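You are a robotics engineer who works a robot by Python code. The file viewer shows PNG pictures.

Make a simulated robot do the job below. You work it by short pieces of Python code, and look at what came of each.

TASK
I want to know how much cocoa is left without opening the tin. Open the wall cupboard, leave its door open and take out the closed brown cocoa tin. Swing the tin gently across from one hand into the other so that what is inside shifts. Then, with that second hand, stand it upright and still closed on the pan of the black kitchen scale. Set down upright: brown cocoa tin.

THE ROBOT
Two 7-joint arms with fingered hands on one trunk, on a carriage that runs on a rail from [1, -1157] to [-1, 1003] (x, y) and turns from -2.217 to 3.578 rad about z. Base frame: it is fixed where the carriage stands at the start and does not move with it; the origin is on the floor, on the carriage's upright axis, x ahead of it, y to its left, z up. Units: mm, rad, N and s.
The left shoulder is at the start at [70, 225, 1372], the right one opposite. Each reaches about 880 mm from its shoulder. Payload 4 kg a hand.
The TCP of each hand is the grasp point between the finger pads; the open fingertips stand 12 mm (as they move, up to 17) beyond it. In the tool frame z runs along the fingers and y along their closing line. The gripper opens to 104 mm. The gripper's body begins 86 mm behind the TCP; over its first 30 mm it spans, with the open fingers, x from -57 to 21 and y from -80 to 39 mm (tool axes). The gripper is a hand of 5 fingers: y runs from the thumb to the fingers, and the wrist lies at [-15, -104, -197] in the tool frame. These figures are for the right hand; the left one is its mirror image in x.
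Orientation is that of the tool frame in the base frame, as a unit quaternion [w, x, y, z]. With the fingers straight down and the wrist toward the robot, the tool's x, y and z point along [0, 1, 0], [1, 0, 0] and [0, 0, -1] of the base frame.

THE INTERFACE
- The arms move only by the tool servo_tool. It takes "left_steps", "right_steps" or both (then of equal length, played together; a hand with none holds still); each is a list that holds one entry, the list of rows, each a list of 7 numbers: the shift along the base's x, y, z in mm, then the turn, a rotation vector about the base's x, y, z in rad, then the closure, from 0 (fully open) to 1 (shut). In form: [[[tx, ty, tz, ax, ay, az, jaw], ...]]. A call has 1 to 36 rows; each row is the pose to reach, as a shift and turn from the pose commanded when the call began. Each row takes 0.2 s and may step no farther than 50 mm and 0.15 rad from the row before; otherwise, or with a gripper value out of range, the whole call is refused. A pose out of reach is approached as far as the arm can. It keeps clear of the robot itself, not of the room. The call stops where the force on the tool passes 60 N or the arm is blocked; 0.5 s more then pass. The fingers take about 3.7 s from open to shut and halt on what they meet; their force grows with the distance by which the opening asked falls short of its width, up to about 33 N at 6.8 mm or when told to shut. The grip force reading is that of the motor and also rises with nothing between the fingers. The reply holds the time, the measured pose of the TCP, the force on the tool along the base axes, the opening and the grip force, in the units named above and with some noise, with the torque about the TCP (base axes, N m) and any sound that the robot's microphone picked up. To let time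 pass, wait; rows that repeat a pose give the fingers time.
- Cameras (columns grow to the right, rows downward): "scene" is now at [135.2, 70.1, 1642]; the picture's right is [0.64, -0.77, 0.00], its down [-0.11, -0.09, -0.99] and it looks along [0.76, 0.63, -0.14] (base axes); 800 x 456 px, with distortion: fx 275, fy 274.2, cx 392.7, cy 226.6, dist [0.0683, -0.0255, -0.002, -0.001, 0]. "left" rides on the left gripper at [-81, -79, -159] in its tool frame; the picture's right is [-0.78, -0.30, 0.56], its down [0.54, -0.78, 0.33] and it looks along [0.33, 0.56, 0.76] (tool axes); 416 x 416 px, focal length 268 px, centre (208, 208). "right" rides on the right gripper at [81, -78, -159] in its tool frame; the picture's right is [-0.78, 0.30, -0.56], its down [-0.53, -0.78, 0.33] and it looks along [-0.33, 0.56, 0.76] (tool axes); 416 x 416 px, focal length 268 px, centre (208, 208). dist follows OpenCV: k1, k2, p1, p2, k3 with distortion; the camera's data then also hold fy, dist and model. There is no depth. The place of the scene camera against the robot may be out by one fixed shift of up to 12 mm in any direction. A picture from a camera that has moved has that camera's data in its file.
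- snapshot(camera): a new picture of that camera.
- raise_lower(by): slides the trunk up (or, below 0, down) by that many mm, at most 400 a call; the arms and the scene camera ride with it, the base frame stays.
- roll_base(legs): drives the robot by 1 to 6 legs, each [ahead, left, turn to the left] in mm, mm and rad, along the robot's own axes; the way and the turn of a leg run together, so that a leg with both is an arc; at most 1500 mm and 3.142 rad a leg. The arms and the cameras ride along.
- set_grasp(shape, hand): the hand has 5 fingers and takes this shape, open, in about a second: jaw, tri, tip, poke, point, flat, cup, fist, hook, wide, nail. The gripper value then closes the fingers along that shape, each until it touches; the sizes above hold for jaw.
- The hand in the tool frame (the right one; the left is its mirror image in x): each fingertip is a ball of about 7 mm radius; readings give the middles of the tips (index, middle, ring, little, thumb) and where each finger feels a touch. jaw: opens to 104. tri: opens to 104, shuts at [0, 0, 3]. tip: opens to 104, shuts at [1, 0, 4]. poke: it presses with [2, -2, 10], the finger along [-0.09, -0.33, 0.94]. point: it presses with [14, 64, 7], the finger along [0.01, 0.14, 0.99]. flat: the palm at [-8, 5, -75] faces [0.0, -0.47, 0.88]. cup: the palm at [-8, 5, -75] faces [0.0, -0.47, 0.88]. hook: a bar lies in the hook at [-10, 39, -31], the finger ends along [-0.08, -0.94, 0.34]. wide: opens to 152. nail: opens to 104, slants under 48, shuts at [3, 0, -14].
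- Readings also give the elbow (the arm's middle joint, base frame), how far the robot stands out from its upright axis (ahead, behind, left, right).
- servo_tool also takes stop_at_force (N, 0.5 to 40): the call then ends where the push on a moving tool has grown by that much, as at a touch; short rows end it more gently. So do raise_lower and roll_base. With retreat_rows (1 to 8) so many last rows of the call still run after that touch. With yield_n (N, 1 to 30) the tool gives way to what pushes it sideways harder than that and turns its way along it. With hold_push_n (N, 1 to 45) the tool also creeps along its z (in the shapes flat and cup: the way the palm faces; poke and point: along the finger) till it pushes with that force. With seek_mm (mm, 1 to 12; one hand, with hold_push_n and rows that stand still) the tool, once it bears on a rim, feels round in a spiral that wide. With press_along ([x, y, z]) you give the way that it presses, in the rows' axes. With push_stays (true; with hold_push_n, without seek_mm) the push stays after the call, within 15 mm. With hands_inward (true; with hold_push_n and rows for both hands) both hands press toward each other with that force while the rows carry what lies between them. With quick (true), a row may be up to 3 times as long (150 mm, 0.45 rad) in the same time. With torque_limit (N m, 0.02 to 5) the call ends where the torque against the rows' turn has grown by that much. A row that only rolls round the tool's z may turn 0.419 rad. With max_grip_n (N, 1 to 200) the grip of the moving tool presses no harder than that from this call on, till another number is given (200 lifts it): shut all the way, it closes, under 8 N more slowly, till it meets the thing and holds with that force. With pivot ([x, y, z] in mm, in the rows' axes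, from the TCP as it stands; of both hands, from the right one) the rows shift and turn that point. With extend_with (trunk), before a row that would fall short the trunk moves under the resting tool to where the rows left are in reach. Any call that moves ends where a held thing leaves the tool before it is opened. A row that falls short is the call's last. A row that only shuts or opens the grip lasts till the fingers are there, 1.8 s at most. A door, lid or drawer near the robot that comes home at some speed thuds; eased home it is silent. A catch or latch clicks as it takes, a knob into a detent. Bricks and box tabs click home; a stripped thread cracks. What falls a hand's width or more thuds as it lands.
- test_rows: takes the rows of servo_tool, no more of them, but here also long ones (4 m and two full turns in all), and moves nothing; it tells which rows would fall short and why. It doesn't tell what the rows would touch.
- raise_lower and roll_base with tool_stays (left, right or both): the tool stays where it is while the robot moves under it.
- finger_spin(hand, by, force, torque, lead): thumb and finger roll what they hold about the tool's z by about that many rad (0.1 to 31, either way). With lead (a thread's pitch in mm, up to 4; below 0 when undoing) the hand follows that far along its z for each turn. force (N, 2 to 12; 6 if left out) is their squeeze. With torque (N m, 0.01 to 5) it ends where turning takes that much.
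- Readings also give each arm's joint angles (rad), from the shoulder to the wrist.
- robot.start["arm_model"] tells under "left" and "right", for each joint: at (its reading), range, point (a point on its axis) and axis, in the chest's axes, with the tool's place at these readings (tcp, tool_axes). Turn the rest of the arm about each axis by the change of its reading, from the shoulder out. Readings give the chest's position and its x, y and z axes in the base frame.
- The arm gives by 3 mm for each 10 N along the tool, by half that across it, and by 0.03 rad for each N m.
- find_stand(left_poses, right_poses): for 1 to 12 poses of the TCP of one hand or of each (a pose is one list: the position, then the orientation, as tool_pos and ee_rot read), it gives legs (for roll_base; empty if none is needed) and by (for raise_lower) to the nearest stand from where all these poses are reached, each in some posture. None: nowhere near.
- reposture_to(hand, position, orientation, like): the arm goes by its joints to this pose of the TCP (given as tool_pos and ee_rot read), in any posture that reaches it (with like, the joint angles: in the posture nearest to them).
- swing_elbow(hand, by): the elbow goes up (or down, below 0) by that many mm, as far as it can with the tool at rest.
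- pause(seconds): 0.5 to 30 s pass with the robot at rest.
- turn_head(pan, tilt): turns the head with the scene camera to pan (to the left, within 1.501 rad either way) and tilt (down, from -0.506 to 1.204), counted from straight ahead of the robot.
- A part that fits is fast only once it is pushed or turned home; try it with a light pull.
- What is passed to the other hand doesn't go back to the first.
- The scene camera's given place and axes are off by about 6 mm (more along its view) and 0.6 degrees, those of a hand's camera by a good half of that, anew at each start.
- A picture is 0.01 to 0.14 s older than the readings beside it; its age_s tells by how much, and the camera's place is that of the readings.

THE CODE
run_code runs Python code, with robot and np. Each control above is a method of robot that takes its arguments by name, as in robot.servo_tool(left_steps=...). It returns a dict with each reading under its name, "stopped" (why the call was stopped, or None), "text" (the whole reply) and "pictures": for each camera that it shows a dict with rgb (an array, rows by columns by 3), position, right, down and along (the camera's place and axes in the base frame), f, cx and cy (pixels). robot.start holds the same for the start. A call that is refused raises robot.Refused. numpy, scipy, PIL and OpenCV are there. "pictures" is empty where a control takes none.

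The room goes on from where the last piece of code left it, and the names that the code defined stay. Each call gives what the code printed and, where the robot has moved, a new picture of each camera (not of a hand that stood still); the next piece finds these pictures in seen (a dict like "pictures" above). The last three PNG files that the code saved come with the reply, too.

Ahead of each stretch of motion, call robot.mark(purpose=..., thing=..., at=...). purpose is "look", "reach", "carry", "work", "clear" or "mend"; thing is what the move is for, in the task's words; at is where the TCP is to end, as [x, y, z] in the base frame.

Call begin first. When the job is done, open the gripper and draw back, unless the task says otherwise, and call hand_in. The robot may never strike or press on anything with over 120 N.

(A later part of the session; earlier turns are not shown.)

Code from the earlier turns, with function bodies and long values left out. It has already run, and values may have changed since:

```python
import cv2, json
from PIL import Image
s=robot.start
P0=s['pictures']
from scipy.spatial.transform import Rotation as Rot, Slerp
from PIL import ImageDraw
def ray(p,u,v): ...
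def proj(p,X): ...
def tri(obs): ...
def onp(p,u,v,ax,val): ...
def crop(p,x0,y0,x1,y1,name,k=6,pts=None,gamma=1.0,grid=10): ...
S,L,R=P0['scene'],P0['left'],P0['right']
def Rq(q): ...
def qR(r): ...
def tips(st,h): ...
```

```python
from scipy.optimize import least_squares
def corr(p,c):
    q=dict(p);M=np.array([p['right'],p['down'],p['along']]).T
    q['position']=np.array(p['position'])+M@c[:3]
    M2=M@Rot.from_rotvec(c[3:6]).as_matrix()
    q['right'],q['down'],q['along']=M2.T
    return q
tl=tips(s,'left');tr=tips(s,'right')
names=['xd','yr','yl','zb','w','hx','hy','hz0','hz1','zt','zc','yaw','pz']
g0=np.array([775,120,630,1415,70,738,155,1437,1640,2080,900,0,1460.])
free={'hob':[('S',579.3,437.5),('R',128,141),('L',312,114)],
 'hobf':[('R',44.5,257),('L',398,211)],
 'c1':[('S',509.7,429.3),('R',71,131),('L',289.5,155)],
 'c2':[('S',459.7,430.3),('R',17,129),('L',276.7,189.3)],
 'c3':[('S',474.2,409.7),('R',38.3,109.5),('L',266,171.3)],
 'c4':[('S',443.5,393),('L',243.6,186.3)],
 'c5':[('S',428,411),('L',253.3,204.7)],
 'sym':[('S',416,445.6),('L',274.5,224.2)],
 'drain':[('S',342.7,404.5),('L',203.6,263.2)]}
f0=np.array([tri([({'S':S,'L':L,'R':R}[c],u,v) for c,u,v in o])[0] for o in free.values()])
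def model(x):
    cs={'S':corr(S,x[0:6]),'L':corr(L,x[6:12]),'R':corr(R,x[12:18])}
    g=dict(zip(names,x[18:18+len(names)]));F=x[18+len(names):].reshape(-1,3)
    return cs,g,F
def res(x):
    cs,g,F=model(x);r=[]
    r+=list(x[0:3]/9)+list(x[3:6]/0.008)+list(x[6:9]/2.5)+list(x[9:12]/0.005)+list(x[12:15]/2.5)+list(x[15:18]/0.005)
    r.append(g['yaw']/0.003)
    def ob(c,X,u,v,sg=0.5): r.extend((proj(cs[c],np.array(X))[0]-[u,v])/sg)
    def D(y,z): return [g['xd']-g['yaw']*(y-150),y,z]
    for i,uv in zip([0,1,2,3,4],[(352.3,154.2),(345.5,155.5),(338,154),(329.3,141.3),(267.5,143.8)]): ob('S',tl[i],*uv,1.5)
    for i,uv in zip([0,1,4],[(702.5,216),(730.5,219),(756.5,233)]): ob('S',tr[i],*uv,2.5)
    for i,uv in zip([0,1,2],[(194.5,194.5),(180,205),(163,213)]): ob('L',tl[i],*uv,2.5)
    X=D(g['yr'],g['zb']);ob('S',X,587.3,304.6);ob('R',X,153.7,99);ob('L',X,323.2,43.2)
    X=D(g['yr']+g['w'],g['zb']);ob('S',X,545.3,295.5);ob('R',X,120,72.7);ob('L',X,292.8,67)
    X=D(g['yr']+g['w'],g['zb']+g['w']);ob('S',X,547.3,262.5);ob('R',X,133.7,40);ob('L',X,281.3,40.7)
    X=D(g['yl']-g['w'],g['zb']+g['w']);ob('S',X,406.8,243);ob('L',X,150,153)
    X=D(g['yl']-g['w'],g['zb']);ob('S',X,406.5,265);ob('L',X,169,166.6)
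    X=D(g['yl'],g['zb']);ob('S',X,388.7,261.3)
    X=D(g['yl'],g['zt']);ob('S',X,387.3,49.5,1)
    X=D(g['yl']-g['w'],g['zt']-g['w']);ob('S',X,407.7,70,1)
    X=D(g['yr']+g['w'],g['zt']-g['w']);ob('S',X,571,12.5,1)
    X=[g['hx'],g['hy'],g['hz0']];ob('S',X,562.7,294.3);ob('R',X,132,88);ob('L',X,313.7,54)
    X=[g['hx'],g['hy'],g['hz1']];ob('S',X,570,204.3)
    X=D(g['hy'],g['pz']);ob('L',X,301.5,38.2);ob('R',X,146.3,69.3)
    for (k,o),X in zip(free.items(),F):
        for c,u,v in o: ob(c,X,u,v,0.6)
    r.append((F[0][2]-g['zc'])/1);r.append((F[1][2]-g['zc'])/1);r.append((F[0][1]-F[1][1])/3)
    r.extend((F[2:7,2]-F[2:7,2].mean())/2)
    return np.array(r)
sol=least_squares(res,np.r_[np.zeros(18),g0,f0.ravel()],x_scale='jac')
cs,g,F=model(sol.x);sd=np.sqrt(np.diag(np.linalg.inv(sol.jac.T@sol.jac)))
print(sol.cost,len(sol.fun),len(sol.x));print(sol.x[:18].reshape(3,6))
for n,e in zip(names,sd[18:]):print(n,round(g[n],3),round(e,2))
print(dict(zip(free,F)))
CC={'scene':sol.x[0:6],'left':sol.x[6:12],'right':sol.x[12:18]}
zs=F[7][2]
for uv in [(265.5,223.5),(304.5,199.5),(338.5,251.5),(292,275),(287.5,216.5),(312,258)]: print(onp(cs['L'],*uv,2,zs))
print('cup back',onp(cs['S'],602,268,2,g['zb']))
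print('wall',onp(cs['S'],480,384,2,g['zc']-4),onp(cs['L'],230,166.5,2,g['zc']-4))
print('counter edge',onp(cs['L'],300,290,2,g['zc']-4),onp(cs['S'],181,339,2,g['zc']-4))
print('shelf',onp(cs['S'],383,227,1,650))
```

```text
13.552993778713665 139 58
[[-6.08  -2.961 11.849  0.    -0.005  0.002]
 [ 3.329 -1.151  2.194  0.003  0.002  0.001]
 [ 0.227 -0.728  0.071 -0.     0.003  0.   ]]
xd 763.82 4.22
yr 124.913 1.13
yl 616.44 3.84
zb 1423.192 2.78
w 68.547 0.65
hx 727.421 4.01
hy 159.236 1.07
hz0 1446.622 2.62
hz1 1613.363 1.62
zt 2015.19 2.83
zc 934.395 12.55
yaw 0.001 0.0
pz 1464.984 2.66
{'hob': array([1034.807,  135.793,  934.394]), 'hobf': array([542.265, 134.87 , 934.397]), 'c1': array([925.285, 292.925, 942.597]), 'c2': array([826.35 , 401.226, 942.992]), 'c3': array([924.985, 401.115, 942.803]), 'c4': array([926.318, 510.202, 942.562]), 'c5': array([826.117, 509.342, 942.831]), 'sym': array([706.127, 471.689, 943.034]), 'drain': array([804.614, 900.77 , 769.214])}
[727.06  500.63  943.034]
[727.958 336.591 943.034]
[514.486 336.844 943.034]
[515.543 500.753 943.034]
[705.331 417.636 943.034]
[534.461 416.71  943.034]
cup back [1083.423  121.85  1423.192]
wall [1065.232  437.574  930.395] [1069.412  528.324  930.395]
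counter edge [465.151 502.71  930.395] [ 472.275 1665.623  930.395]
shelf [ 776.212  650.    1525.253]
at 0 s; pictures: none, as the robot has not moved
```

```python
AM=robot.start['arm_model']
def rotm(a,t):
    K=np.array([[0,-a[2],a[1]],[a[2],0,-a[0]],[-a[1],a[0],0]]);return np.eye(3)+np.sin(t)*K+(1-np.cos(t))*K@K
AMn={h:dict(at=np.array(AM[h]['at']),rng=np.array(AM[h]['range']),pt=np.array(AM[h]['point']),ax=np.array(AM[h]['axis'])/np.linalg.norm(AM[h]['axis'],axis=1)[:,None],tcp=np.array(AM[h]['tcp']),T=np.array(AM[h]['tool_axes']).T) for h in AM}
def fk(h,q,chest):
    m=AMn[h];Rm=np.eye(3);t=np.array(chest,float);pts=[];axs=[]
    for i in range(7):
        p=m['pt'][i];pts.append(Rm@p+t);axs.append(Rm@m['ax'][i])
        Ri=rotm(m['ax'][i],q[i]-m['at'][i]);t=t+Rm@(p-Ri@p);Rm=Rm@Ri
    return Rm@m['tcp']+t,Rm@m['T'],np.array(pts),np.array(axs)
def ik(h,q,chest,p,Rm,it=40,k0=0.03):
    m=AMn[h];q=np.array(q,float);mid=m['rng'].mean(1);hw=(m['rng'][:,1]-m['rng'][:,0])/2
    for n in range(it):
        tp,tR,pts,axs=fk(h,q,chest)
        e=np.r_[(p-tp)/300,Rot.from_matrix(Rm@tR.T).as_rotvec()]
        J=np.vstack([np.cross(axs,tp-pts).T/300,axs.T]);Ji=J.T@np.linalg.inv(J@J.T+1e-3*np.eye(6))
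        dq=Ji@e
        if n<it-8: dq+=(np.eye(7)-Ji@J)@(-k0*((q-mid)/hw)**3)
        dq*=min(1,0.2/(np.abs(dq).max()+1e-9));q=np.clip(q+dq,m['rng'][:,0],m['rng'][:,1])
    tp,tR,pts,axs=fk(h,q,chest)
    return q,np.linalg.norm(tp-p),Rot.from_matrix(Rm@tR.T).magnitude(),pts
def side(h,yaw,pitch=0,roll=0):
    # handshake pose: tool z at yaw (deg, left +), pitched down by pitch, rolled about z
    B=np.array([[0,0,1],[0,-1,0],[1,0,0]]).T if h=='right' else np.array([[0,0,-1],[0,1,0],[1,0,0]]).T
    return Rot.from_euler('ZYX',[yaw,pitch,roll],degrees=True)*Rot.from_matrix(B)
def sim(h,q,chest,path,show=3):
    for i,(p,r) in enumerate(path):
        q,ep,er,pts=ik(h,q,chest,np.array(p),r.as_matrix())
        if i%show==0 or i==len(path)-1 or ep>2: print(i,np.round(p),np.round(q,2),round(ep,1),round(er,2),'el',np.round(pts[3]),'wr',np.round(pts[5]))
    return q
def bez(P,t):
    P=[np.array(p,float) for p in P]
    while len(P)>1:P=[a*(1-t)+b*t for a,b in zip(P[:-1],P[1:])]
    return P[0]
def ease(n,a=0.2):
    t=(np.arange(n)+0.5)/n;v=np.minimum(1,np.minimum(t,1-t)/a);v=np.sin(v*np.pi/2);c=np.cumsum(v);return c/c[-1]
def curve(P,r0,r1,n,a=0.2):
    rv=(r1*r0.inv()).as_rotvec()
    return [(bez(P,t),Rot.from_rotvec(rv*t)*r0) for t in ease(n,a)]
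HG=np.array([775,618.]);HD=np.array([730,159.])
def doorp(a,z=1530,HD=None,HGx=None):
    HD=globals()['HD'] if HD is None else HD;H=HG if HGx is None else HGx
    c,sn=np.cos(-np.radians(a)),np.sin(-np.radians(a));d=HD-H
    return np.array([H[0]+c*d[0]-sn*d[1],H[1]+sn*d[0]+c*d[1],z])
for y0 in (280,):
    ch=[0,y0,1372];off=np.array([0,y0,0])
    pl=curve([np.array(s['left_tool_pos'])+off,[480,260,1540],[660,175,1530]],Rq(s['left_ee_rot']),side('left',-12),22)
    q=sim('left',s['left_joint angles'],ch,pl)
    q=sim('left',q,ch,[(doorp(a),side('left',-12-a*0.8)) for a in range(0,91,5)])
    pr=curve([np.array(s['right_tool_pos'])+off,[470,100,1550],[450,-40,1400]],Rq(s['right_ee_rot']),side('right',25),22)
    q=sim('right',s['right_joint angles'],ch,pr)
print(robot.find_stand(left_poses=[list(doorp(a))+qR(side('left',-12-a*0.8)) for a in range(0,91,15)]))
```

```text
0 [ 356.  658. 1691.] [ 0.08  2.39  0.79  1.18  2.19 -1.82  0.25] 0.0 0.0 el [  64.  727. 1630.] wr [ 249.  674. 1887.]
3 [ 387.  567. 1657.] [ 0.04  2.32  0.93  1.52  2.12 -1.6   0.75] 0.0 0.0 el [  72.  744. 1614.] wr [ 253.  597. 1834.]
6 [ 431.  459. 1617.] [-0.04  2.37  1.    1.83  1.95 -1.31  1.37] 0.0 0.0 el [  90.  730. 1627.] wr [ 264.  497. 1762.]
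9 [ 477.  367. 1585.] [-0.17  2.55  1.06  1.97  1.64 -1.16  2.05] 0.0 0.0 el [ 129.  680. 1658.] wr [ 284.  401. 1692.]
10 [ 493.  340. 1576.] [-0.34  2.57  1.22  1.98  1.46 -1.28  2.27] 7.7 0.02 el [ 174.  674. 1648.] wr [ 293.  378. 1672.]
11 [ 510.  315. 1568.] [-0.52  2.57  1.37  1.98  1.29 -1.43  2.44] 31.6 0.07 el [ 221.  674. 1627.] wr [ 307.  367. 1656.]
12 [ 526.  292. 1560.] [-0.66  2.57  1.46  1.97  1.14 -1.55  2.58] 68.6 0.14 el [ 254.  674. 1604.] wr [ 326.  364. 1643.]
13 [ 544.  270. 1553.] [-0.76  2.57  1.5   1.96  1.02 -1.65  2.71] 111.6 0.22 el [ 275.  673. 1585.] wr [ 346.  364. 1628.]
14 [ 561.  250. 1548.] [-0.84  2.57  1.51  1.94  0.91 -1.75  2.83] 156.6 0.3 el [ 291.  673. 1569.] wr [ 368.  365. 1613.]
15 [ 579.  232. 1543.] [-0.91  2.57  1.52  1.91  0.82 -1.84  2.94] 202.5 0.38 el [ 305.  673. 1552.] wr [ 389.  367. 1597.]
16 [ 596.  216. 1538.] [-1.02  2.57  1.56  1.88  0.7  -1.96  3.  ] 249.4 0.44 el [ 322.  673. 1528.] wr [ 412.  370. 1580.]
17 [ 615.  202. 1535.] [-1.11  2.57  1.6   1.83  0.58 -2.01  3.  ] 285.8 0.45 el [ 335.  673. 1505.] wr [ 437.  376. 1565.]
18 [ 632.  190. 1532.] [-1.15  2.57  1.61  1.78  0.48 -2.01  3.  ] 315.6 0.43 el [ 340.  673. 1493.] wr [ 457.  382. 1559.]
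19 [ 647.  182. 1531.] [-1.15  2.57  1.62  1.73  0.43 -2.01  3.  ] 340.4 0.42 el [ 340.  673. 1493.] wr [ 468.  389. 1567.]
20 [ 657.  177. 1530.] [-1.15  2.57  1.62  1.7   0.39 -2.01  3.  ] 356.9 0.41 el [ 340.  673. 1493.] wr [ 475.  394. 1572.]
21 [ 660.  175. 1530.] [-1.15  2.57  1.63  1.69  0.38 -2.01  3.  ] 362.7 0.41 el [ 340.  673. 1494.] wr [ 477.  395. 1574.]
0 [ 730.  159. 1530.] [-1.15  2.57  1.62  1.54  0.36 -2.01  3.  ] 433.5 0.56 el [ 340.  673. 1493.] wr [ 515.  422. 1587.]
1 [ 690.  165. 1530.] [-1.15  2.57  1.63  1.65  0.37 -2.01  3.  ] 387.5 0.52 el [ 340.  673. 1494.] wr [ 486.  402. 1581.]
2 [ 651.  174. 1530.] [-1.15  2.57  1.65  1.77  0.38 -2.01  3.  ] 340.9 0.47 el [ 340.  673. 1494.] wr [ 454.  385. 1574.]
3 [ 613.  186. 1530.] [-1.15  2.57  1.68  1.88  0.4  -2.01  3.  ] 293.6 0.42 el [ 339.  674. 1494.] wr [ 420.  372. 1567.]
4 [ 576.  202. 1530.] [-1.15  2.57  1.71  1.99  0.42 -2.01  3.  ] 245.9 0.37 el [ 339.  674. 1495.] wr [ 384.  363. 1560.]
5 [ 540.  221. 1530.] [-1.15  2.57  1.75  2.11  0.44 -2.01  3.  ] 198.1 0.32 el [ 339.  674. 1496.] wr [ 346.  358. 1553.]
6 [ 507.  243. 1530.] [-1.15  2.57  1.79  2.22  0.48 -2.    3.  ] 150.0 0.27 el [ 338.  674. 1496.] wr [ 307.  359. 1546.]
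7 [ 475.  268. 1530.] [-1.15  2.57  1.84  2.34  0.52 -1.96  3.  ] 94.4 0.19 el [ 338.  674. 1497.] wr [ 270.  363. 1537.]
8 [ 445.  295. 1530.] [-1.15  2.57  1.9   2.46  0.58 -1.91  3.  ] 38.2 0.11 el [ 337.  674. 1498.] wr [ 231.  373. 1528.]
9 [ 419.  325. 1530.] [-1.15  2.49  1.99  2.51  0.68 -1.82  3.  ] 28.5 0.07 el [ 324.  697. 1494.] wr [ 214.  399. 1535.]
10 [ 394.  357. 1530.] [-1.15  2.25  2.05  2.51  0.82 -1.62  3.  ] 62.6 0.13 el [ 274.  759. 1473.] wr [ 223.  452. 1553.]
11 [ 373.  392. 1530.] [-0.82  1.89  1.76  2.51  0.97 -1.23  3.  ] 100.3 0.21 el [ 158.  822. 1459.] wr [ 215.  525. 1565.]
12 [ 355.  427. 1530.] [-0.52  1.59  1.5   2.51  1.16 -0.98  2.76] 109.4 0.23 el [  84.  845. 1394.] wr [ 196.  594. 1560.]
13 [ 340.  465. 1530.] [-0.3   1.37  1.33  2.51  1.44 -0.92  2.39] 82.1 0.17 el [  60.  842. 1323.] wr [ 178.  640. 1542.]
14 [ 328.  503. 1530.] [-0.16  1.2   1.25  2.51  1.69 -0.98  2.05] 35.1 0.07 el [  60.  829. 1268.] wr [ 165.  668. 1525.]
15 [ 320.  543. 1530.] [-0.06  1.09  1.22  2.47  1.88 -1.09  1.79] 0.0 0.0 el [  68.  815. 1231.] wr [ 160.  698. 1515.]
18 [ 316.  663. 1530.] [ 0.13  1.02  1.12  2.    2.19 -1.44  1.31] 0.0 0.0 el [ 100.  804. 1211.] wr [ 192.  848. 1515.]
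0 [ 451.  303. 1618.] [ 2.39  0.12 -1.24  1.18  1.6  -1.95  1.11] 0.0 0.0 el [ 297.   33. 1625.] wr [ 345.  287. 1814.]
3 [ 455.  255. 1600.] [ 2.39  0.37 -1.3   1.5   1.63 -1.81  1.35] 0.0 0.0 el [ 287.  -50. 1612.] wr [ 327.  220. 1780.]
6 [ 459.  194. 1573.] [ 2.32  0.65 -1.26  1.85  1.53 -1.7   1.63] 0.0 0.0 el [ 273. -137. 1567.] wr [ 301.  142. 1723.]
9 [ 460.  135. 1541.] [ 2.18  0.92 -1.18  2.15  1.36 -1.63  1.88] 0.0 0.0 el [ 248. -203. 1505.] wr [ 276.   79. 1655.]
12 [ 460.   81. 1506.] [ 1.95  1.17 -1.05  2.39  1.16 -1.54  2.11] 0.0 0.0 el [ 204. -251. 1436.] wr [ 255.   31. 1580.]
14 [ 458.   46. 1480.] [ 1.73  1.35 -0.96  2.51  0.98 -1.43  2.29] 7.0 0.02 el [ 157. -273. 1397.] wr [ 247.    4. 1530.]
15 [ 457.   29. 1466.] [ 1.6   1.45 -0.93  2.51  0.86 -1.35  2.41] 32.9 0.08 el [ 125. -281. 1386.] wr [ 255.  -16. 1512.]
16 [ 456.   13. 1452.] [ 1.49  1.57 -0.93  2.51  0.72 -1.25  2.56] 59.1 0.13 el [  88. -285. 1383.] wr [ 261.  -37. 1490.]
17 [ 454.   -3. 1437.] [ 1.42  1.67 -1.01  2.51  0.55 -1.18  2.73] 83.4 0.18 el [  54. -285. 1385.] wr [ 265.  -57. 1465.]
18 [ 453.  -18. 1423.] [ 1.42  1.75 -1.14  2.51  0.37 -1.14  2.9 ] 101.3 0.21 el [  29. -283. 1387.] wr [ 266.  -72. 1437.]
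19 [ 451.  -30. 1411.] [ 1.53  1.78 -1.35  2.51  0.22 -1.14  3.  ] 110.2 0.22 el [  18. -281. 1379.] wr [ 266.  -82. 1412.]
20 [ 450.  -37. 1403.] [ 1.76  1.8  -1.64  2.51  0.14 -1.15  3.  ] 112.6 0.23 el [  14. -281. 1360.] wr [ 266.  -86. 1394.]
21 [ 450.  -40. 1400.] [ 1.89  1.81 -1.79  2.51  0.11 -1.16  3.  ] 113.2 0.23 el [  13. -280. 1349.] wr [ 266.  -87. 1387.]
{'stopped': None, 'text': 'legs: [[-0.1, 150.6, 0.0], [0.0, 0.0, -0.262]]\nby: -100.0', 'legs': [[-0.1, 150.6, 0.0], [0.0, 0.0, -0.262]], 'by': -100.0, 'pictures': {}}
at 0 s; pictures: scene
```

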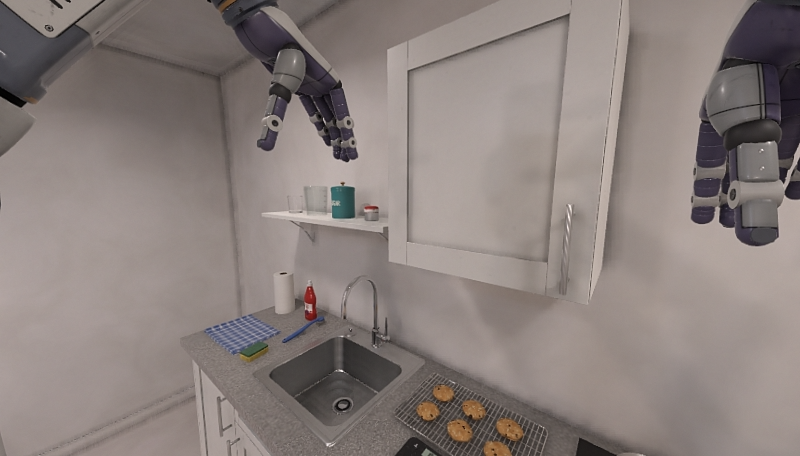

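```python
def margin(h,q):
    r=AMn[h]['rng'];return np.minimum(q-r[:,0],r[:,1]-q)
def sols(h,ch,p,r,n=30,seed=0):
    rs=np.random.RandomState(seed);out=[];rg=AMn[h]['rng']
    for i in range(n):
        q,ep,er,pts=ik(h,rs.uniform(rg[:,0],rg[:,1]),ch,np.array(p,float),r.as_matrix(),it=90,k0=0.15)
        if ep<1 and er<0.01 and not any(np.abs(q-o[0]).max()<0.5 for o in out): out.append((q,pts))
    return out
ch=[0,150,1372]
for q,pts in sols('left',ch,doorp(0),side('left',-12)): print(np.round(q,2),np.round(pts[3]),margin('left',q).min().round(2))
print()
for q,pts in sols('left',ch,doorp(90),side('left',-85)): print(np.round(q,2),np.round(pts[3]),margin('left',q).min().round(2))
print()
for q,pts in sols('right',ch,[850,350,1510],side('right',40)): print(np.round(q,2),np.round(pts[3]),margin('right',q).min().round(2))
print()
for q,pts in sols('left',ch,[610,418,1020],side('left',-35,10)): print(np.round(q,2),np.round(pts[3]),margin('left',q).min().round(2))
```

```text
[ 2.2   0.03 -2.03  1.33 -2.43  1.51  0.2 ] [ 351.  369. 1564.] 0.43
[ 1.26 -0.24 -0.57  1.33 -0.74 -1.49  2.3 ] [ 386.  282. 1287.] 0.16
[ 2.19  0.04 -2.02  1.33  0.71 -1.51 -2.95] [ 352.  369. 1563.] 0.05
[ 1.19 -0.36 -0.42  1.33  2.25  1.4  -0.94] [ 370.  249. 1272.] 0.04

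[ 0.1   1.16  1.15  1.49 -0.86  1.67 -2.14] [  89.  695. 1256.] 0.33
[ 0.49  2.35 -1.02  1.49  0.72  1.58  2.9 ] [ -27.  628. 1578.] 0.1
[ 0.26  1.13  1.08  1.49  2.21 -1.74  1.06] [ 113.  690. 1250.] 0.27
[ 1.95  1.93 -1.31  1.49 -0.33  1.4  -2.54] [ -27.  700. 1339.] 0.47
[ 0.51  2.34 -1.01  1.49 -2.44 -1.56 -0.23] [ -31.  630. 1574.] 0.22
[ 2.15  1.92 -1.42  1.49  2.72 -1.43  0.68] [ -13.  701. 1321.] 0.14


[-0.05  0.03  0.18  1.7  -2.56  0.27 -2.23] [  74.  387. 1032.] 0.3
[ 0.31  0.88 -0.93  1.7   2.22  0.74  0.23] [ 151.  626. 1156.] 0.65
[-0.05  0.03  0.18  1.7   0.56 -0.26  0.94] [  73.  390. 1032.] 0.44
[ 0.73  0.97 -1.52  1.7  -0.85 -0.96 -2.67] [ 210.  644. 1217.] 0.33
[ 0.03  0.62 -0.43  1.7   2.24  0.46 -0.14] [  96.  565. 1091.] 0.62
at 0 s; pictures: none, as the robot has not moved
```

```python
def rows_from(p0,r0,path,jaw):
    jaw=np.broadcast_to(jaw,len(path))
    return [[list(map(float,np.r_[np.array(p)-p0,(r*r0.inv()).as_rotvec(),j])) for (p,r),j in zip(path,jaw)]]
pL0,rL0=np.array(s['left_tool_pos']),Rq(s['left_ee_rot']);pR0,rR0=np.array(s['right_tool_pos']),Rq(s['right_ee_rot'])
for y0 in (0,150):
    off=np.array([0,y0,0])
    pl=curve([pL0+off,[480,300,1540],[660,175,1530]],rL0,side('left',-12),10)+[(doorp(a),side('left',-12-a*0.8)) for a in range(0,91,10)]
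    t=robot.test_rows(left_steps=rows_from(pL0+off,rL0,pl,0.3));print(y0,{k:v for k,v in t.items()})
for y0 in (50,150):
  for q0 in ([1.26,-0.24,-0.57,1.33,-0.74,-1.49,2.3],[1.19,-0.36,-0.42,1.33,2.25,1.4,-0.94]):
    print(y0);sim('left',q0,[0,y0,1372],[(doorp(a),side('left',-15-a*0.65)) for a in range(0,91,5)])
```

```text
0 {'stopped': None, 'text': 'left hand would fall short: row 10, 11, 12 (row 10: joint 1, 7 at its end (1 is at the shoulder); short by 7.0 mm and 0.035 rad; another posture of the arm reaches the last pose; with extend_with the robot looks for a place from which the rows are in reach)\nleft fingertips at the last pose, as now bent (base frame): [[374.0, 667.0, 1537.0], [375.0, 666.0, 1520.0], [376.0, 671.0, 1503.0], [371.0, 689.0, 1488.0], [258.0, 656.0, 1531.0]]', 'left hand would fall short': 'row 10, 11, 12 (row 10: joint 1, 7 at its end (1 is at the shoulder); short by 7.0 mm and 0.035 rad; another posture of the arm reaches the last pose; with extend_with the robot looks for a place from which the rows are in reach)', 'left fingertips at the last pose, as now bent (base frame)': [[374.0, 667.0, 1537.0], [375.0, 666.0, 1520.0], [376.0, 671.0, 1503.0], [371.0, 689.0, 1488.0], [258.0, 656.0, 1531.0]], 'pictures': {}}
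150 {'stopped': None, 'text': 'left hand would fall short: row 8, 9, 10, 11, 12, 13, 14, 15, 16, 17, 18, 19, 20 (row 8: joint 2 at its end (1 is at the shoulder); short by 35.0 mm and 0.157 rad; another posture of the arm reaches the last pose; with extend_with the robot looks for a place from which the rows are in reach)\nleft fingertips at the last pose, as now bent (base frame): [[374.0, 517.0, 1537.0], [375.0, 516.0, 1520.0], [376.0, 521.0, 1503.0], [371.0, 539.0, 1488.0], [258.0, 506.0, 1531.0]]', 'left hand would fall short': 'row 8, 9, 10, 11, 12, 13, 14, 15, 16, 17, 18, 19, 20 (row 8: joint 2 at its end (1 is at the shoulder); short by 35.0 mm and 0.157 rad; another posture of the arm reaches the last pose; with extend_with the robot looks for a place from which the rows are in reach)', 'left fingertips at the last pose, as now bent (base frame)': [[374.0, 517.0, 1537.0], [375.0, 516.0, 1520.0], [376.0, 521.0, 1503.0], [371.0, 539.0, 1488.0], [258.0, 506.0, 1531.0]], 'pictures': {}}
50
0 [ 730.  159. 1530.] [ 1.16 -0.07 -0.43  1.58 -0.59 -1.41  2.11] 0.0 0.0 el [ 387.  243. 1252.] wr [ 512.  109. 1515.]
3 [ 613.  186. 1530.] [ 1.01 -0.04 -0.31  2.1  -0.4  -1.61  1.82] 0.0 0.0 el [ 367.  256. 1206.] wr [ 390.  174. 1515.]
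6 [ 507.  243. 1530.] [ 1.    0.09 -0.06  2.46 -0.01 -1.9   1.67] 0.0 0.0 el [ 367.  303. 1207.] wr [ 285.  269. 1515.]
7 [ 475.  268. 1530.] [ 1.03  0.19  0.07  2.51  0.23 -1.98  1.71] 7.4 0.02 el [ 366.  341. 1216.] wr [ 262.  307. 1517.]
8 [ 445.  295. 1530.] [ 1.01  0.42  0.2   2.51  0.58 -1.97  1.87] 18.9 0.06 el [ 341.  418. 1223.] wr [ 244.  353. 1522.]
9 [ 419.  325. 1530.] [ 0.91  0.64  0.39  2.51  0.91 -1.85  1.97] 16.8 0.05 el [ 293.  484. 1222.] wr [ 216.  399. 1521.]
12 [ 355.  427. 1530.] [ 0.37  0.92  1.06  2.32  1.56 -1.53  1.72] 0.0 0.0 el [ 149.  556. 1196.] wr [ 155.  526. 1515.]
15 [ 320.  543. 1530.] [ 0.16  1.02  1.29  1.85  1.9  -1.59  1.3 ] 0.0 0.0 el [ 102.  574. 1212.] wr [ 139.  673. 1515.]
18 [ 316.  663. 1530.] [ 0.21  1.26  1.18  1.17  2.07 -1.79  0.87] 0.0 0.0 el [  95.  604. 1289.] wr [ 160.  822. 1515.]
50
0 [ 730.  159. 1530.] [ 1.11 -0.2  -0.29  1.58  2.44  1.33 -1.15] 0.0 0.0 el [ 376.  202. 1241.] wr [ 512.  109. 1515.]
3 [ 613.  186. 1530.] [ 0.97 -0.15 -0.24  2.1   2.67  1.56 -1.44] 0.0 0.0 el [ 358.  219. 1199.] wr [ 390.  174. 1515.]
6 [ 507.  243. 1530.] [ 1.02 -0.35  0.13  2.46  2.86  1.83 -1.94] 1.6 0.01 el [ 353.  162. 1221.] wr [ 285.  269. 1515.]
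7 [ 475.  268. 1530.] [ 1.16 -0.4   0.35  2.51  2.86  1.98 -2.17] 18.4 0.07 el [ 367.  148. 1263.] wr [ 260.  310. 1519.]
8 [ 445.  295. 1530.] [ 1.4  -0.4   0.63  2.51  2.86  2.01 -2.44] 57.1 0.18 el [ 386.  153. 1333.] wr [ 236.  360. 1527.]
9 [ 419.  325. 1530.] [ 1.94 -0.4   1.14  2.51  2.48  2.01 -3.  ] 110.8 0.34 el [ 365.  159. 1496.] wr [ 190.  426. 1520.]
10 [ 394.  357. 1530.] [ 2.1  -0.38  1.27  2.51  2.38  2.01 -3.  ] 87.7 0.44 el [ 346.  167. 1541.] wr [ 179.  440. 1512.]
11 [ 373.  392. 1530.] [ 2.22 -0.14  1.36  2.51  2.24  2.01 -3.  ] 128.9 0.77 el [ 337.  248. 1582.] wr [ 139.  480. 1483.]
12 [ 355.  427. 1530.] [ 2.36  0.03  1.45  2.44  2.07  2.01 -3.  ] 130.9 0.96 el [ 308.  306. 1614.] wr [ 121.  518. 1463.]
13 [ 340.  465. 1530.] [ 2.5   0.14  1.52  2.27  1.92  2.01 -3.  ] 104.0 0.97 el [ 269.  341. 1640.] wr [ 125.  571. 1470.]
14 [ 328.  503. 1530.] [ 2.66  0.23  1.58  2.06  1.75  2.01 -3.  ] 69.1 0.91 el [ 221.  373. 1661.] wr [ 133.  626. 1484.]
15 [ 320.  543. 1530.] [ 2.85  0.35  1.67  1.84  1.55  2.01 -3.  ] 34.4 0.83 el [ 161.  409. 1672.] wr [ 142.  680. 1502.]
16 [ 315.  583. 1530.] [ 2.97  0.48  1.76  1.68  1.36  1.81 -3.  ] 47.2 0.82 el [ 124.  450. 1659.] wr [ 156.  722. 1492.]
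17 [ 314.  623. 1530.] [ 2.97  0.61  1.78  1.46  1.31  1.85 -3.  ] 47.9 0.74 el [ 121.  487. 1634.] wr [ 164.  771. 1492.]
18 [ 316.  663. 1530.] [ 2.97  0.76  1.83  1.18  1.31  1.92 -3.  ] 35.8 0.6 el [ 116.  524. 1600.] wr [ 173.  822. 1498.]
150
0 [ 730.  159. 1530.] [ 1.24 -0.23 -0.55  1.37 -0.7  -1.46  2.26] 0.0 0.0 el [ 386.  287. 1280.] wr [ 512.  109. 1515.]
3 [ 613.  186. 1530.] [ 1.05 -0.18 -0.52  1.95 -0.59 -1.64  1.96] 0.0 0.0 el [ 368.  304. 1223.] wr [ 390.  174. 1515.]
6 [ 507.  243. 1530.] [ 1.01 -0.14 -0.37  2.39 -0.37 -1.89  1.71] 0.0 0.0 el [ 364.  321. 1209.] wr [ 285.  269. 1515.]
8 [ 445.  295. 1530.] [ 1.07 -0.15 -0.09  2.51 -0.12 -2.01  1.51] 29.9 0.02 el [ 375.  321. 1229.] wr [ 254.  341. 1526.]
9 [ 419.  325. 1530.] [ 1.14  0.45 -0.09  2.51  0.56 -2.01  2.15] 46.0 0.12 el [ 357.  522. 1263.] wr [ 246.  398. 1537.]
10 [ 394.  357. 1530.] [ 1.05  0.71  0.14  2.51  0.91 -1.88  2.26] 54.9 0.17 el [ 303.  597. 1262.] wr [ 224.  459. 1540.]
11 [ 373.  392. 1530.] [ 0.84  0.89  0.45  2.51  1.19 -1.68  2.21] 46.6 0.14 el [ 237.  644. 1246.] wr [ 192.  509. 1533.]
12 [ 355.  427. 1530.] [ 0.61  0.94  0.76  2.51  1.4  -1.57  2.07] 21.3 0.06 el [ 190.  658. 1224.] wr [ 163.  542. 1522.]
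15 [ 320.  543. 1530.] [ 0.23  0.95  1.22  2.19  1.83 -1.51  1.57] 0.0 0.0 el [ 119.  662. 1195.] wr [ 139.  673. 1515.]
18 [ 316.  663. 1530.] [ 0.17  1.08  1.23  1.65  2.06 -1.65  1.15] 0.0 0.0 el [ 100.  684. 1232.] wr [ 160.  822. 1515.]
150
0 [ 730.  159. 1530.] [ 1.18 -0.34 -0.41  1.37  2.3   1.37 -0.97] 0.0 0.0 el [ 370.  254. 1267.] wr [ 512.  109. 1515.]
3 [ 613.  186. 1530.] [ 1.   -0.28 -0.45  1.95  2.48  1.57 -1.27] 0.0 0.0 el [ 353.  273. 1213.] wr [ 390.  174. 1515.]
6 [ 507.  243. 1530.] [ 0.97 -0.25 -0.32  2.39  2.7   1.84 -1.56] 0.0 0.0 el [ 351.  284. 1202.] wr [ 285.  269. 1515.]
8 [ 445.  295. 1530.] [ 1.06 -0.4   0.01  2.51  2.82  2.01 -1.94] 27.2 0.06 el [ 353.  242. 1238.] wr [ 254.  340. 1526.]
9 [ 419.  325. 1530.] [ 1.23 -0.4   0.26  2.51  2.86  2.01 -2.16] 63.8 0.15 el [ 373.  247. 1285.] wr [ 244.  393. 1540.]
10 [ 394.  357. 1530.] [ 1.74 -0.4   0.74  2.51  2.48  2.01 -2.83] 156.9 0.48 el [ 381.  255. 1442.] wr [ 184.  478. 1560.]
11 [ 373.  392. 1530.] [ 2.17 -0.4   1.21  2.51  2.22  2.01 -3.  ] 144.3 0.5 el [ 331.  259. 1558.] wr [ 164.  532. 1531.]
12 [ 355.  427. 1530.] [ 2.34 -0.39  1.37  2.51  2.09  2.01 -3.  ] 100.1 0.61 el [ 298.  265. 1600.] wr [ 161.  543. 1522.]
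13 [ 340.  465. 1530.] [ 2.52 -0.17  1.51  2.51  1.88  2.01 -3.  ] 95.6 0.92 el [ 266.  337. 1648.] wr [ 135.  580. 1485.]
14 [ 328.  503. 1530.] [ 2.71 -0.03  1.62  2.38  1.68  2.01 -3.  ] 59.4 0.98 el [ 213.  385. 1681.] wr [ 137.  627. 1486.]
15 [ 320.  543. 1530.] [ 2.94  0.1   1.73  2.18  1.48  1.92 -3.  ] 35.7 0.93 el [ 139.  430. 1701.] wr [ 143.  681. 1501.]
16 [ 315.  583. 1530.] [ 2.97  0.25  1.78  2.07  1.37  1.73 -3.  ] 64.1 0.99 el [ 131.  478. 1691.] wr [ 156.  719. 1481.]
17 [ 314.  623. 1530.] [ 2.97  0.38  1.8   1.9   1.3   1.73 -3.  ] 73.3 0.96 el [ 128.  518. 1676.] wr [ 163.  767. 1476.]
18 [ 316.  663. 1530.] [ 2.97  0.5   1.82  1.7   1.24  1.76 -3.  ] 73.2 0.89 el [ 125.  556. 1655.] wr [ 175.  817. 1476.]
at 0 s; pictures: scene
```

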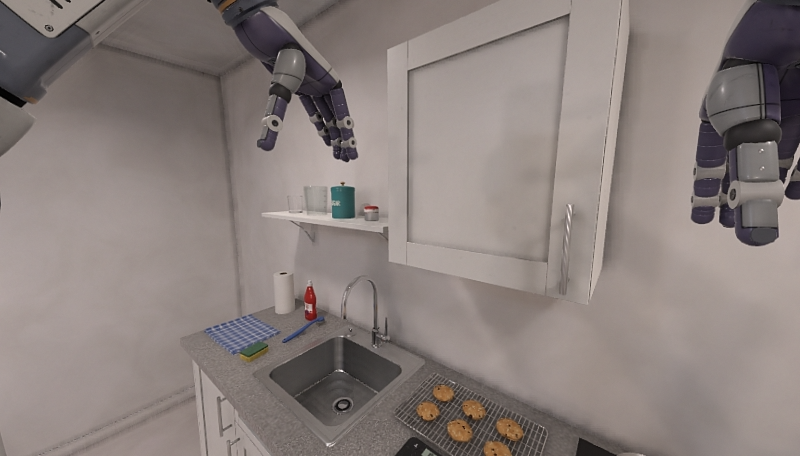

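```python
ch=[0,0,1372]
for ya,yb,pw in [(-12,-80,2),(-15,-75,2),(-8,-75,2)]:
    print(ya,yb)
    def yawf(a): return ya-a+(yb-ya+90)*(a/90)**pw
    q=sim('left',[1.16,-0.07,-0.43,1.58,-0.59,-1.41,2.11],ch,[(doorp(a,1540),side('left',yawf(a))) for a in range(0,91,5)],2)
pre=np.array([630,180,1540.]);rpre=side('left',-12)
qg,ep,er,pts=ik('left',[1.05,0.15,-0.43,1.9,-0.4,-1.6,2.0],ch,pre,rpre.as_matrix(),k0=0.0);print(qg,ep,pts[3])
q0=np.array(s['left_joint angles'])
for t in np.linspace(0,1,11):
    tp,tR,pts,_=fk('left',q0+(qg-q0)*t,ch);print(round(t,1),tp.round(),tR[:,2].round(2),pts[3].round(),pts[5].round())
```

```text
-12 -80
0 [ 730.  159. 1540.] [ 1.16 -0.03 -0.35  1.6  -0.59 -1.41  2.05] 0.0 0.0 el [ 388.  208. 1252.] wr [ 515.   98. 1525.]
2 [ 651.  174. 1540.] [ 1.04  0.01 -0.24  1.97 -0.37 -1.52  1.82] 0.0 0.0 el [ 374.  223. 1218.] wr [ 429.  150. 1525.]
4 [ 576.  202. 1540.] [ 1.01  0.1  -0.09  2.25 -0.07 -1.69  1.69] 0.0 0.0 el [ 367.  256. 1208.] wr [ 353.  214. 1525.]
6 [ 507.  243. 1540.] [ 1.    0.3   0.12  2.41  0.38 -1.83  1.73] 0.0 0.0 el [ 353.  328. 1214.] wr [ 288.  288. 1525.]
8 [ 445.  295. 1540.] [ 0.86  0.67  0.41  2.43  0.96 -1.7   1.87] 0.0 0.0 el [ 281.  442. 1216.] wr [ 235.  371. 1525.]
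10 [ 394.  357. 1540.] [ 0.53  0.9   0.82  2.3   1.44 -1.5   1.74] 0.0 0.0 el [ 182.  501. 1207.] wr [ 196.  460. 1525.]
12 [ 355.  427. 1540.] [ 0.32  0.98  1.09  2.05  1.76 -1.5   1.48] 0.0 0.0 el [ 133.  517. 1209.] wr [ 171.  553. 1525.]
14 [ 328.  503. 1540.] [ 0.23  1.07  1.2   1.73  1.96 -1.61  1.23] 0.0 0.0 el [ 111.  532. 1230.] wr [ 159.  649. 1525.]
16 [ 315.  583. 1540.] [ 0.25  1.22  1.17  1.3   2.07 -1.76  0.97] 0.0 0.0 el [ 102.  551. 1277.] wr [ 162.  745. 1525.]
18 [ 316.  663. 1540.] [ 0.25  1.58  0.68  0.6   2.48 -1.89  0.51] 0.0 0.0 el [  81.  565. 1390.] wr [ 179.  839. 1525.]
-15 -75
0 [ 730.  159. 1540.] [ 1.15 -0.01 -0.33  1.63 -0.52 -1.38  2.02] 0.0 0.0 el [ 387.  214. 1249.] wr [ 512.  109. 1525.]
2 [ 651.  174. 1540.] [ 1.04  0.03 -0.23  1.98 -0.3  -1.51  1.81] 0.0 0.0 el [ 373.  232. 1217.] wr [ 428.  161. 1525.]
4 [ 576.  202. 1540.] [ 1.    0.14 -0.08  2.25  0.01 -1.68  1.71] 0.0 0.0 el [ 365.  270. 1208.] wr [ 354.  224. 1525.]
6 [ 507.  243. 1540.] [ 0.99  0.36  0.13  2.4   0.46 -1.79  1.77] 0.0 0.0 el [ 346.  346. 1213.] wr [ 290.  296. 1525.]
8 [ 445.  295. 1540.] [ 0.83  0.72  0.42  2.42  1.01 -1.65  1.89] 0.0 0.0 el [ 268.  454. 1216.] wr [ 237.  376. 1525.]
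10 [ 394.  357. 1540.] [ 0.5   0.92  0.83  2.29  1.45 -1.47  1.74] 0.0 0.0 el [ 176.  504. 1208.] wr [ 197.  462. 1525.]
12 [ 355.  427. 1540.] [ 0.3   0.98  1.1   2.06  1.75 -1.49  1.48] 0.0 0.0 el [ 130.  518. 1209.] wr [ 169.  552. 1525.]
14 [ 328.  503. 1540.] [ 0.22  1.06  1.22  1.75  1.93 -1.6   1.24] 0.0 0.0 el [ 109.  531. 1228.] wr [ 155.  644. 1525.]
16 [ 315.  583. 1540.] [ 0.22  1.2   1.21  1.35  2.03 -1.74  1.  ] 0.0 0.0 el [ 100.  549. 1270.] wr [ 153.  736. 1525.]
18 [ 316.  663. 1540.] [ 0.32  1.46  0.92  0.76  2.18 -1.86  0.64] 0.0 0.0 el [  88.  565. 1356.] wr [ 164.  826. 1525.]
-8 -75
0 [ 730.  159. 1540.] [ 1.17 -0.05 -0.37  1.57 -0.67 -1.44  2.08] 0.0 0.0 el [ 390.  200. 1257.] wr [ 520.   83. 1525.]
2 [ 651.  174. 1540.] [ 1.05 -0.02 -0.26  1.95 -0.48 -1.54  1.83] 0.0 0.0 el [ 374.  212. 1219.] wr [ 431.  134. 1525.]
4 [ 576.  202. 1540.] [ 1.01  0.04 -0.12  2.25 -0.21 -1.7   1.67] 0.0 0.0 el [ 368.  237. 1207.] wr [ 353.  198. 1525.]
6 [ 507.  243. 1540.] [ 1.02  0.21  0.1   2.43  0.21 -1.88  1.66] 0.0 0.0 el [ 364.  297. 1215.] wr [ 285.  272. 1525.]
8 [ 445.  295. 1540.] [ 0.94  0.57  0.39  2.47  0.83 -1.83  1.84] 0.0 0.0 el [ 308.  415. 1220.] wr [ 230.  355. 1525.]
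10 [ 394.  357. 1540.] [ 0.59  0.88  0.79  2.35  1.34 -1.57  1.79] 0.0 0.0 el [ 197.  495. 1209.] wr [ 189.  445. 1525.]
12 [ 355.  427. 1540.] [ 0.34  0.97  1.11  2.11  1.68 -1.52  1.54] 0.0 0.0 el [ 137.  515. 1206.] wr [ 161.  539. 1525.]
14 [ 328.  503. 1540.] [ 0.22  1.05  1.24  1.79  1.89 -1.6   1.28] 0.0 0.0 el [ 110.  529. 1225.] wr [ 148.  635. 1525.]
16 [ 315.  583. 1540.] [ 0.21  1.19  1.23  1.38  2.   -1.73  1.02] 0.0 0.0 el [ 100.  548. 1267.] wr [ 149.  732. 1525.]
18 [ 316.  663. 1540.] [ 0.32  1.46  0.92  0.76  2.19 -1.86  0.64] 0.0 0.0 el [  88.  565. 1356.] wr [ 164.  826. 1525.]
[ 1.113  0.125 -0.437  1.993 -0.481 -1.715  2.   ] 4.898108710339695e-13 [ 381.614  259.133 1238.737]
0.0 [ 354.  386. 1695.] [ 0. -0. -1.] [  57.  438. 1638.] [ 249.  402. 1892.]
0.1 [ 354.  502. 1636.] [ 0.04 -0.11 -0.99] [  43.  494. 1579.] [ 243.  503. 1830.]
0.2 [ 363.  588. 1555.] [ 0.08 -0.2  -0.98] [  44.  535. 1511.] [ 254.  576. 1750.]
0.3 [ 388.  638. 1465.] [ 0.13 -0.24 -0.96] [  62.  559. 1438.] [ 284.  616. 1662.]
0.4 [ 431.  651. 1383.] [ 0.19 -0.25 -0.95] [  95.  565. 1367.] [ 329.  618. 1579.]
0.5 [ 491.  629. 1322.] [ 0.27 -0.23 -0.94] [ 141.  551. 1305.] [ 383.  583. 1513.]
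0.6 [ 559.  576. 1294.] [ 0.4  -0.18 -0.9 ] [ 196.  520. 1256.] [ 435.  516. 1470.]
0.7 [ 623.  495. 1305.] [ 0.57 -0.14 -0.81] [ 254.  471. 1225.] [ 472.  425. 1455.]
0.8 [ 667.  394. 1356.] [ 0.76 -0.13 -0.64] [ 308.  410. 1213.] [ 485.  321. 1464.]
0.9 [ 673.  284. 1439.] [ 0.92 -0.16 -0.36] [ 352.  337. 1218.] [ 467.  215. 1491.]
1.0 [ 630.  180. 1540.] [ 0.98 -0.21  0.  ] [ 382.  259. 1239.] [ 415.  119. 1525.]
at 0 s; pictures: none, as the robot has not moved
```

```python
def arcl(P,ts):
    u=np.linspace(0,1,400);X=np.array([bez(P,t) for t in u]);c=np.r_[0,np.cumsum(np.linalg.norm(np.diff(X,axis=0),axis=1))]
    return [bez(P,t) for t in np.interp(np.array(ts)*c[-1],c,u)],c[-1]
def curve(P,r0,r1,n,a=0.2,re=1.0,rs=0.0):
    rv=(r1*r0.inv()).as_rotvec();ts=ease(n,a);X,ln=arcl(P,ts)
    f=np.clip((ts-rs)/(re-rs),0,1)
    if re<1: f=1-(1-f)**1.5
    return [(x,Rot.from_rotvec(rv*t)*r0) for x,t in zip(X,f)]
ya,yb=-12,-78
def yawf(a): return ya-a+(yb-ya+90)*(a/90)**2
pre=np.array([650,176,1540.])
for P in ([pL0,[450,480,1540],[500,480,1470],[540,230,1530],pre],[pL0,[430,520,1540],[500,580,1450],[540,230,1530],pre],[pL0,[430,470,1450],[520,500,1350],[540,230,1530],pre],[pL0,[400,430,1450],[520,430,1350],[560,230,1530],pre],[pL0,[400,500,1400],[500,560,1350],[560,230,1520],pre]):
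  for re in (0.7,1.0):
    pl=curve(P,rL0,side('left',ya),24,re=re)
    full=pl+[(doorp(a,1540),side('left',yawf(a))) for a in range(0,91,10)]
    t=robot.test_rows(left_steps=rows_from(pL0,rL0,full,0.3));print(round(arcl(P,[1])[1]),re,t['text'].split('\n')[0][:200])
    q=np.array(s['left_joint angles'])
    for p,r in pl:q,ep,er,pts=ik('left',q,ch,p,r.as_matrix(),it=14,k0=0.02)
    print('   ',q)
```

```text
524 0.7 every row is in reach
    [ 1.26   0.331 -0.665  1.922 -0.274 -1.763  2.279]
524 1.0 left hand would fall short: row 25 (row 25: joint 1, 7 at its end (1 is at the shoulder); short by 83.0 mm and 0.017 rad; another posture of the arm reaches the last pose; with extend_with the robot l
    [-1.152  2.492  1.569  1.922  0.364 -1.729  3.002]
587 0.7 every row is in reach
    [ 1.209  0.264 -0.587  1.922 -0.345 -1.737  2.195]
587 1.0 left hand would fall short: row 25 (row 25: joint 1, 7 at its end (1 is at the shoulder); short by 83.0 mm and 0.017 rad; another posture of the arm reaches the last pose; with extend_with the robot l
    [-1.152  2.492  1.569  1.922  0.364 -1.729  3.002]
599 0.7 every row is in reach
    [ 1.129  0.126 -0.451  1.922 -0.473 -1.67   2.039]
599 1.0 every row is in reach
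    [ 1.288  0.363 -0.706  1.922 -0.237 -1.775  2.322]
569 0.7 every row is in reach
    [ 1.146  0.16  -0.481  1.922 -0.444 -1.687  2.075]
569 1.0 every row is in reach
    [ 1.289  0.365 -0.708  1.922 -0.235 -1.775  2.325]
656 0.7 every row is in reach
    [ 1.089  0.035 -0.372  1.922 -0.548 -1.618  1.947]
656 1.0 every row is in reach
    [ 1.238  0.304 -0.633  1.922 -0.303 -1.753  2.244]
at 0 s; pictures: scene
```

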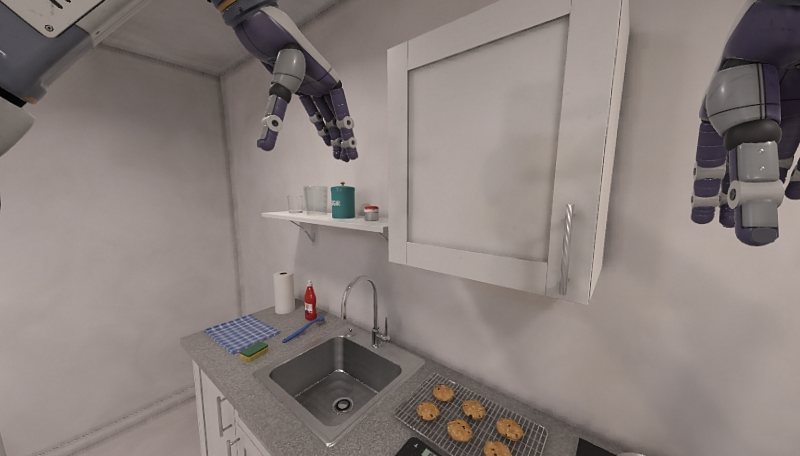

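```python
CMD={'left':[pL0.copy(),rL0,0.0],'right':[pR0.copy(),rR0,0.0]}
def chk(rows):
    a=np.vstack([np.zeros(7),np.array(rows[0])]);d=np.linalg.norm(np.diff(a[:,:3],axis=0),axis=1)
    rr=Rot.from_rotvec(a[:,3:6]);return d.max().round(1),(rr[1:]*rr[:-1].inv()).magnitude().max().round(3)
def mk(h,path,jaw): return rows_from(CMD[h][0],CMD[h][1],path,CMD[h][2] if jaw is None else jaw)
def test(left=None,right=None,lj=None,rj=None):
    kw={}
    if left: kw['left_steps']=mk('left',left,lj)
    if right: kw['right_steps']=mk('right',right,rj)
    print({k:chk(v) for k,v in kw.items()});t=robot.test_rows(**kw);print(t['text']);return t
def go(left=None,right=None,lj=None,rj=None,**kw):
    global last
    if left: kw['left_steps']=mk('left',left,lj)
    if right: kw['right_steps']=mk('right',right,rj)
    last=robot.servo_tool(**kw)
    for h,p in (('left',left),('right',right)):
        if p:
            j=kw[h+'_steps'][0][-1][6]
            if last['stopped'] or 'yield_n' in kw or 'hold_push_n' in kw: CMD[h]=[np.array(last[h+'_tool_pos']),Rq(last[h+'_ee_rot']),j]
            else: CMD[h]=[np.array(p[-1][0],float),p[-1][1],j]
    print(last['text']);return last
pre=np.array([655,175,1545.])
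pl=curve([pL0,[400,430,1450],[520,430,1360],[560,210,1540],pre],rL0,side('left',ya),32,a=0.15,re=0.75)
print(chk(mk('left',pl,0)))
t=robot.test_rows(left_steps=mk('left',pl+[(doorp(0,1545),side('left',ya))],0.5));print(t['text'])
if t['text'].startswith('every row'):
    robot.mark(purpose='reach',thing='handle of the wall cupboard door',at=[730,159,1545])
    r1=go(left=pl,lj=np.linspace(0,0.5,len(pl)))
```

```text
(np.float64(19.9), np.float64(0.128))
every row is in reach
left fingertips at the last pose, as now bent (base frame): [[745.0, 216.0, 1552.0], [746.0, 217.0, 1535.0], [743.0, 219.0, 1518.0], [724.0, 220.0, 1503.0], [720.0, 102.0, 1546.0]]
t: 6.8
left_tool_pos: [655.9, 177.3, 1545.5]
left_ee_rot: [0.703, 0.076, 0.703, -0.072]
left_force: [1.0, -0.6, -0.3]
left_wrist_torque: [-0.01, -0.01, 0.0]
left_gripper_width: 52.4
left_finger_force: 0.0
left_shape: jaw
left_fingertips: [[-6.2, 32.9, 3.7], [10.5, 32.2, 3.7], [27.5, 34.5, -0.6], [43.5, 36.2, -12.4], [-0.3, -34.5, 3.5]]
left_joint angles: [1.225, 0.26, -0.585, 1.894, -0.339, -1.723, 2.19]
left_elbow: [386.7, 302.7, 1276.7]
right_tool_pos: [450.9, 27.6, 1619.5]
right_ee_rot: [0.0, 0.707, 0.707, -0.001]
right_force: [-0.3, -0.3, 0.5]
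right_wrist_torque: [-0.03, 0.04, -0.02]
right_gripper_width: 103.5
right_finger_force: 0.0
right_shape: jaw
right_fingertips: [[5.6, 57.4, 2.7], [-10.7, 58.7, 3.5], [-28.0, 59.5, 0.1], [-42.7, 56.3, -19.0], [-0.2, -58.7, 1.3]]
right_joint angles: [2.356, 0.084, -1.162, 1.15, 1.529, -2.011, 1.086]
right_elbow: [307.0, -233.4, 1618.7]
left joints allow a turn about the tool's z of: [6.283, -1.222]
trunk travel left (down, up): [-867.0, 73.0]
robot x, y, heading: [4.0, 2.1, -0.002]
stands out: [677.0, 228.0, 1223.0, 1377.0]
chest position: [0.4, -0.6, 1371.5]
chest axes: [[1.0, 0.0, 0.0], [0.0, 1.0, -0.0001], [0.0, 0.0001, 1.0]]
head pan, tilt: [0.689, 0.136]
at 7 s; pictures: scene, left
```

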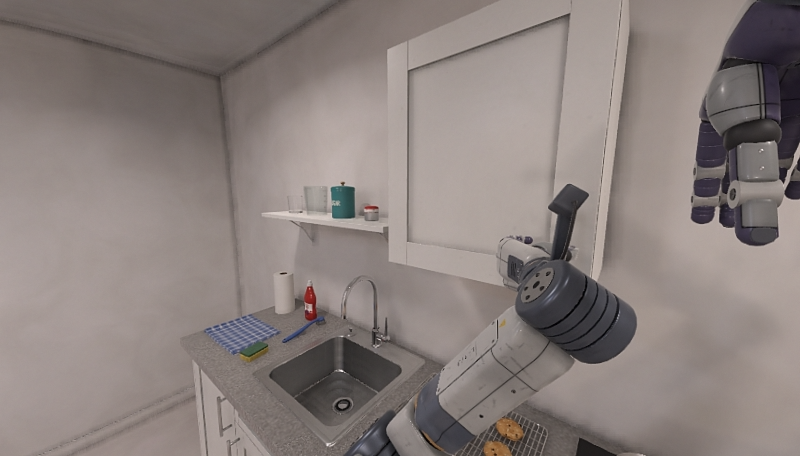

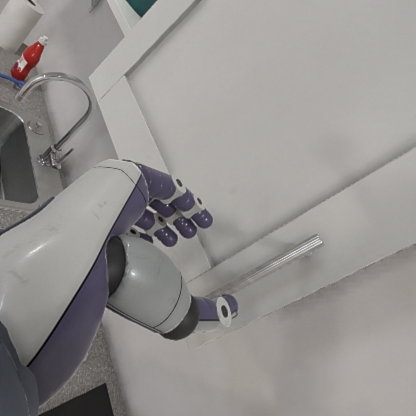

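```python
L1=seen['left'];S1=seen['scene']
Lc=corr(L1,CC['left'])
pts=[[g['hx'],g['hy'],z] for z in np.linspace(g['hz0'],g['hz1'],8)]+[[g['xd'],g['yr'],g['zb']],[g['xd'],g['yl'],g['zb']],[g['xd'],g['yl']-g['w'],g['zb']],[g['xd'],g['yl']-g['w'],g['zb']+g['w']],[g['xd'],g['yr']+g['w'],g['zb']+g['w']],[g['xd'],g['hy'],1595],[g['xd'],g['yr'],1680],[g['xd'],g['yr']+g['w'],1700]]
pp=proj(Lc,pts);print(pp)
crop(L1,180,215,340,360,'a.png',7,pts=pp)
crop(L1,70,50,150,120,'b.png',10,pts=pp)
crop(L1,316,130,416,270,'c.png',7,pts=pp)
```

```text
[[172.277 321.582]
 [189.669 312.037]
 [208.11  301.915]
 [227.699 291.164]
 [248.545 279.722]
 [270.775 267.521]
 [294.531 254.482]
 [319.976 240.517]
 [187.327 353.669]
 [ 85.402  76.344]
 [ 94.61  101.399]
 [120.934  73.545]
 [209.45  269.66 ]
 [307.258 252.348]
 [424.872 239.035]
 [392.256 160.193]]
at 7 s; pictures: a.png, b.png, c.png
```

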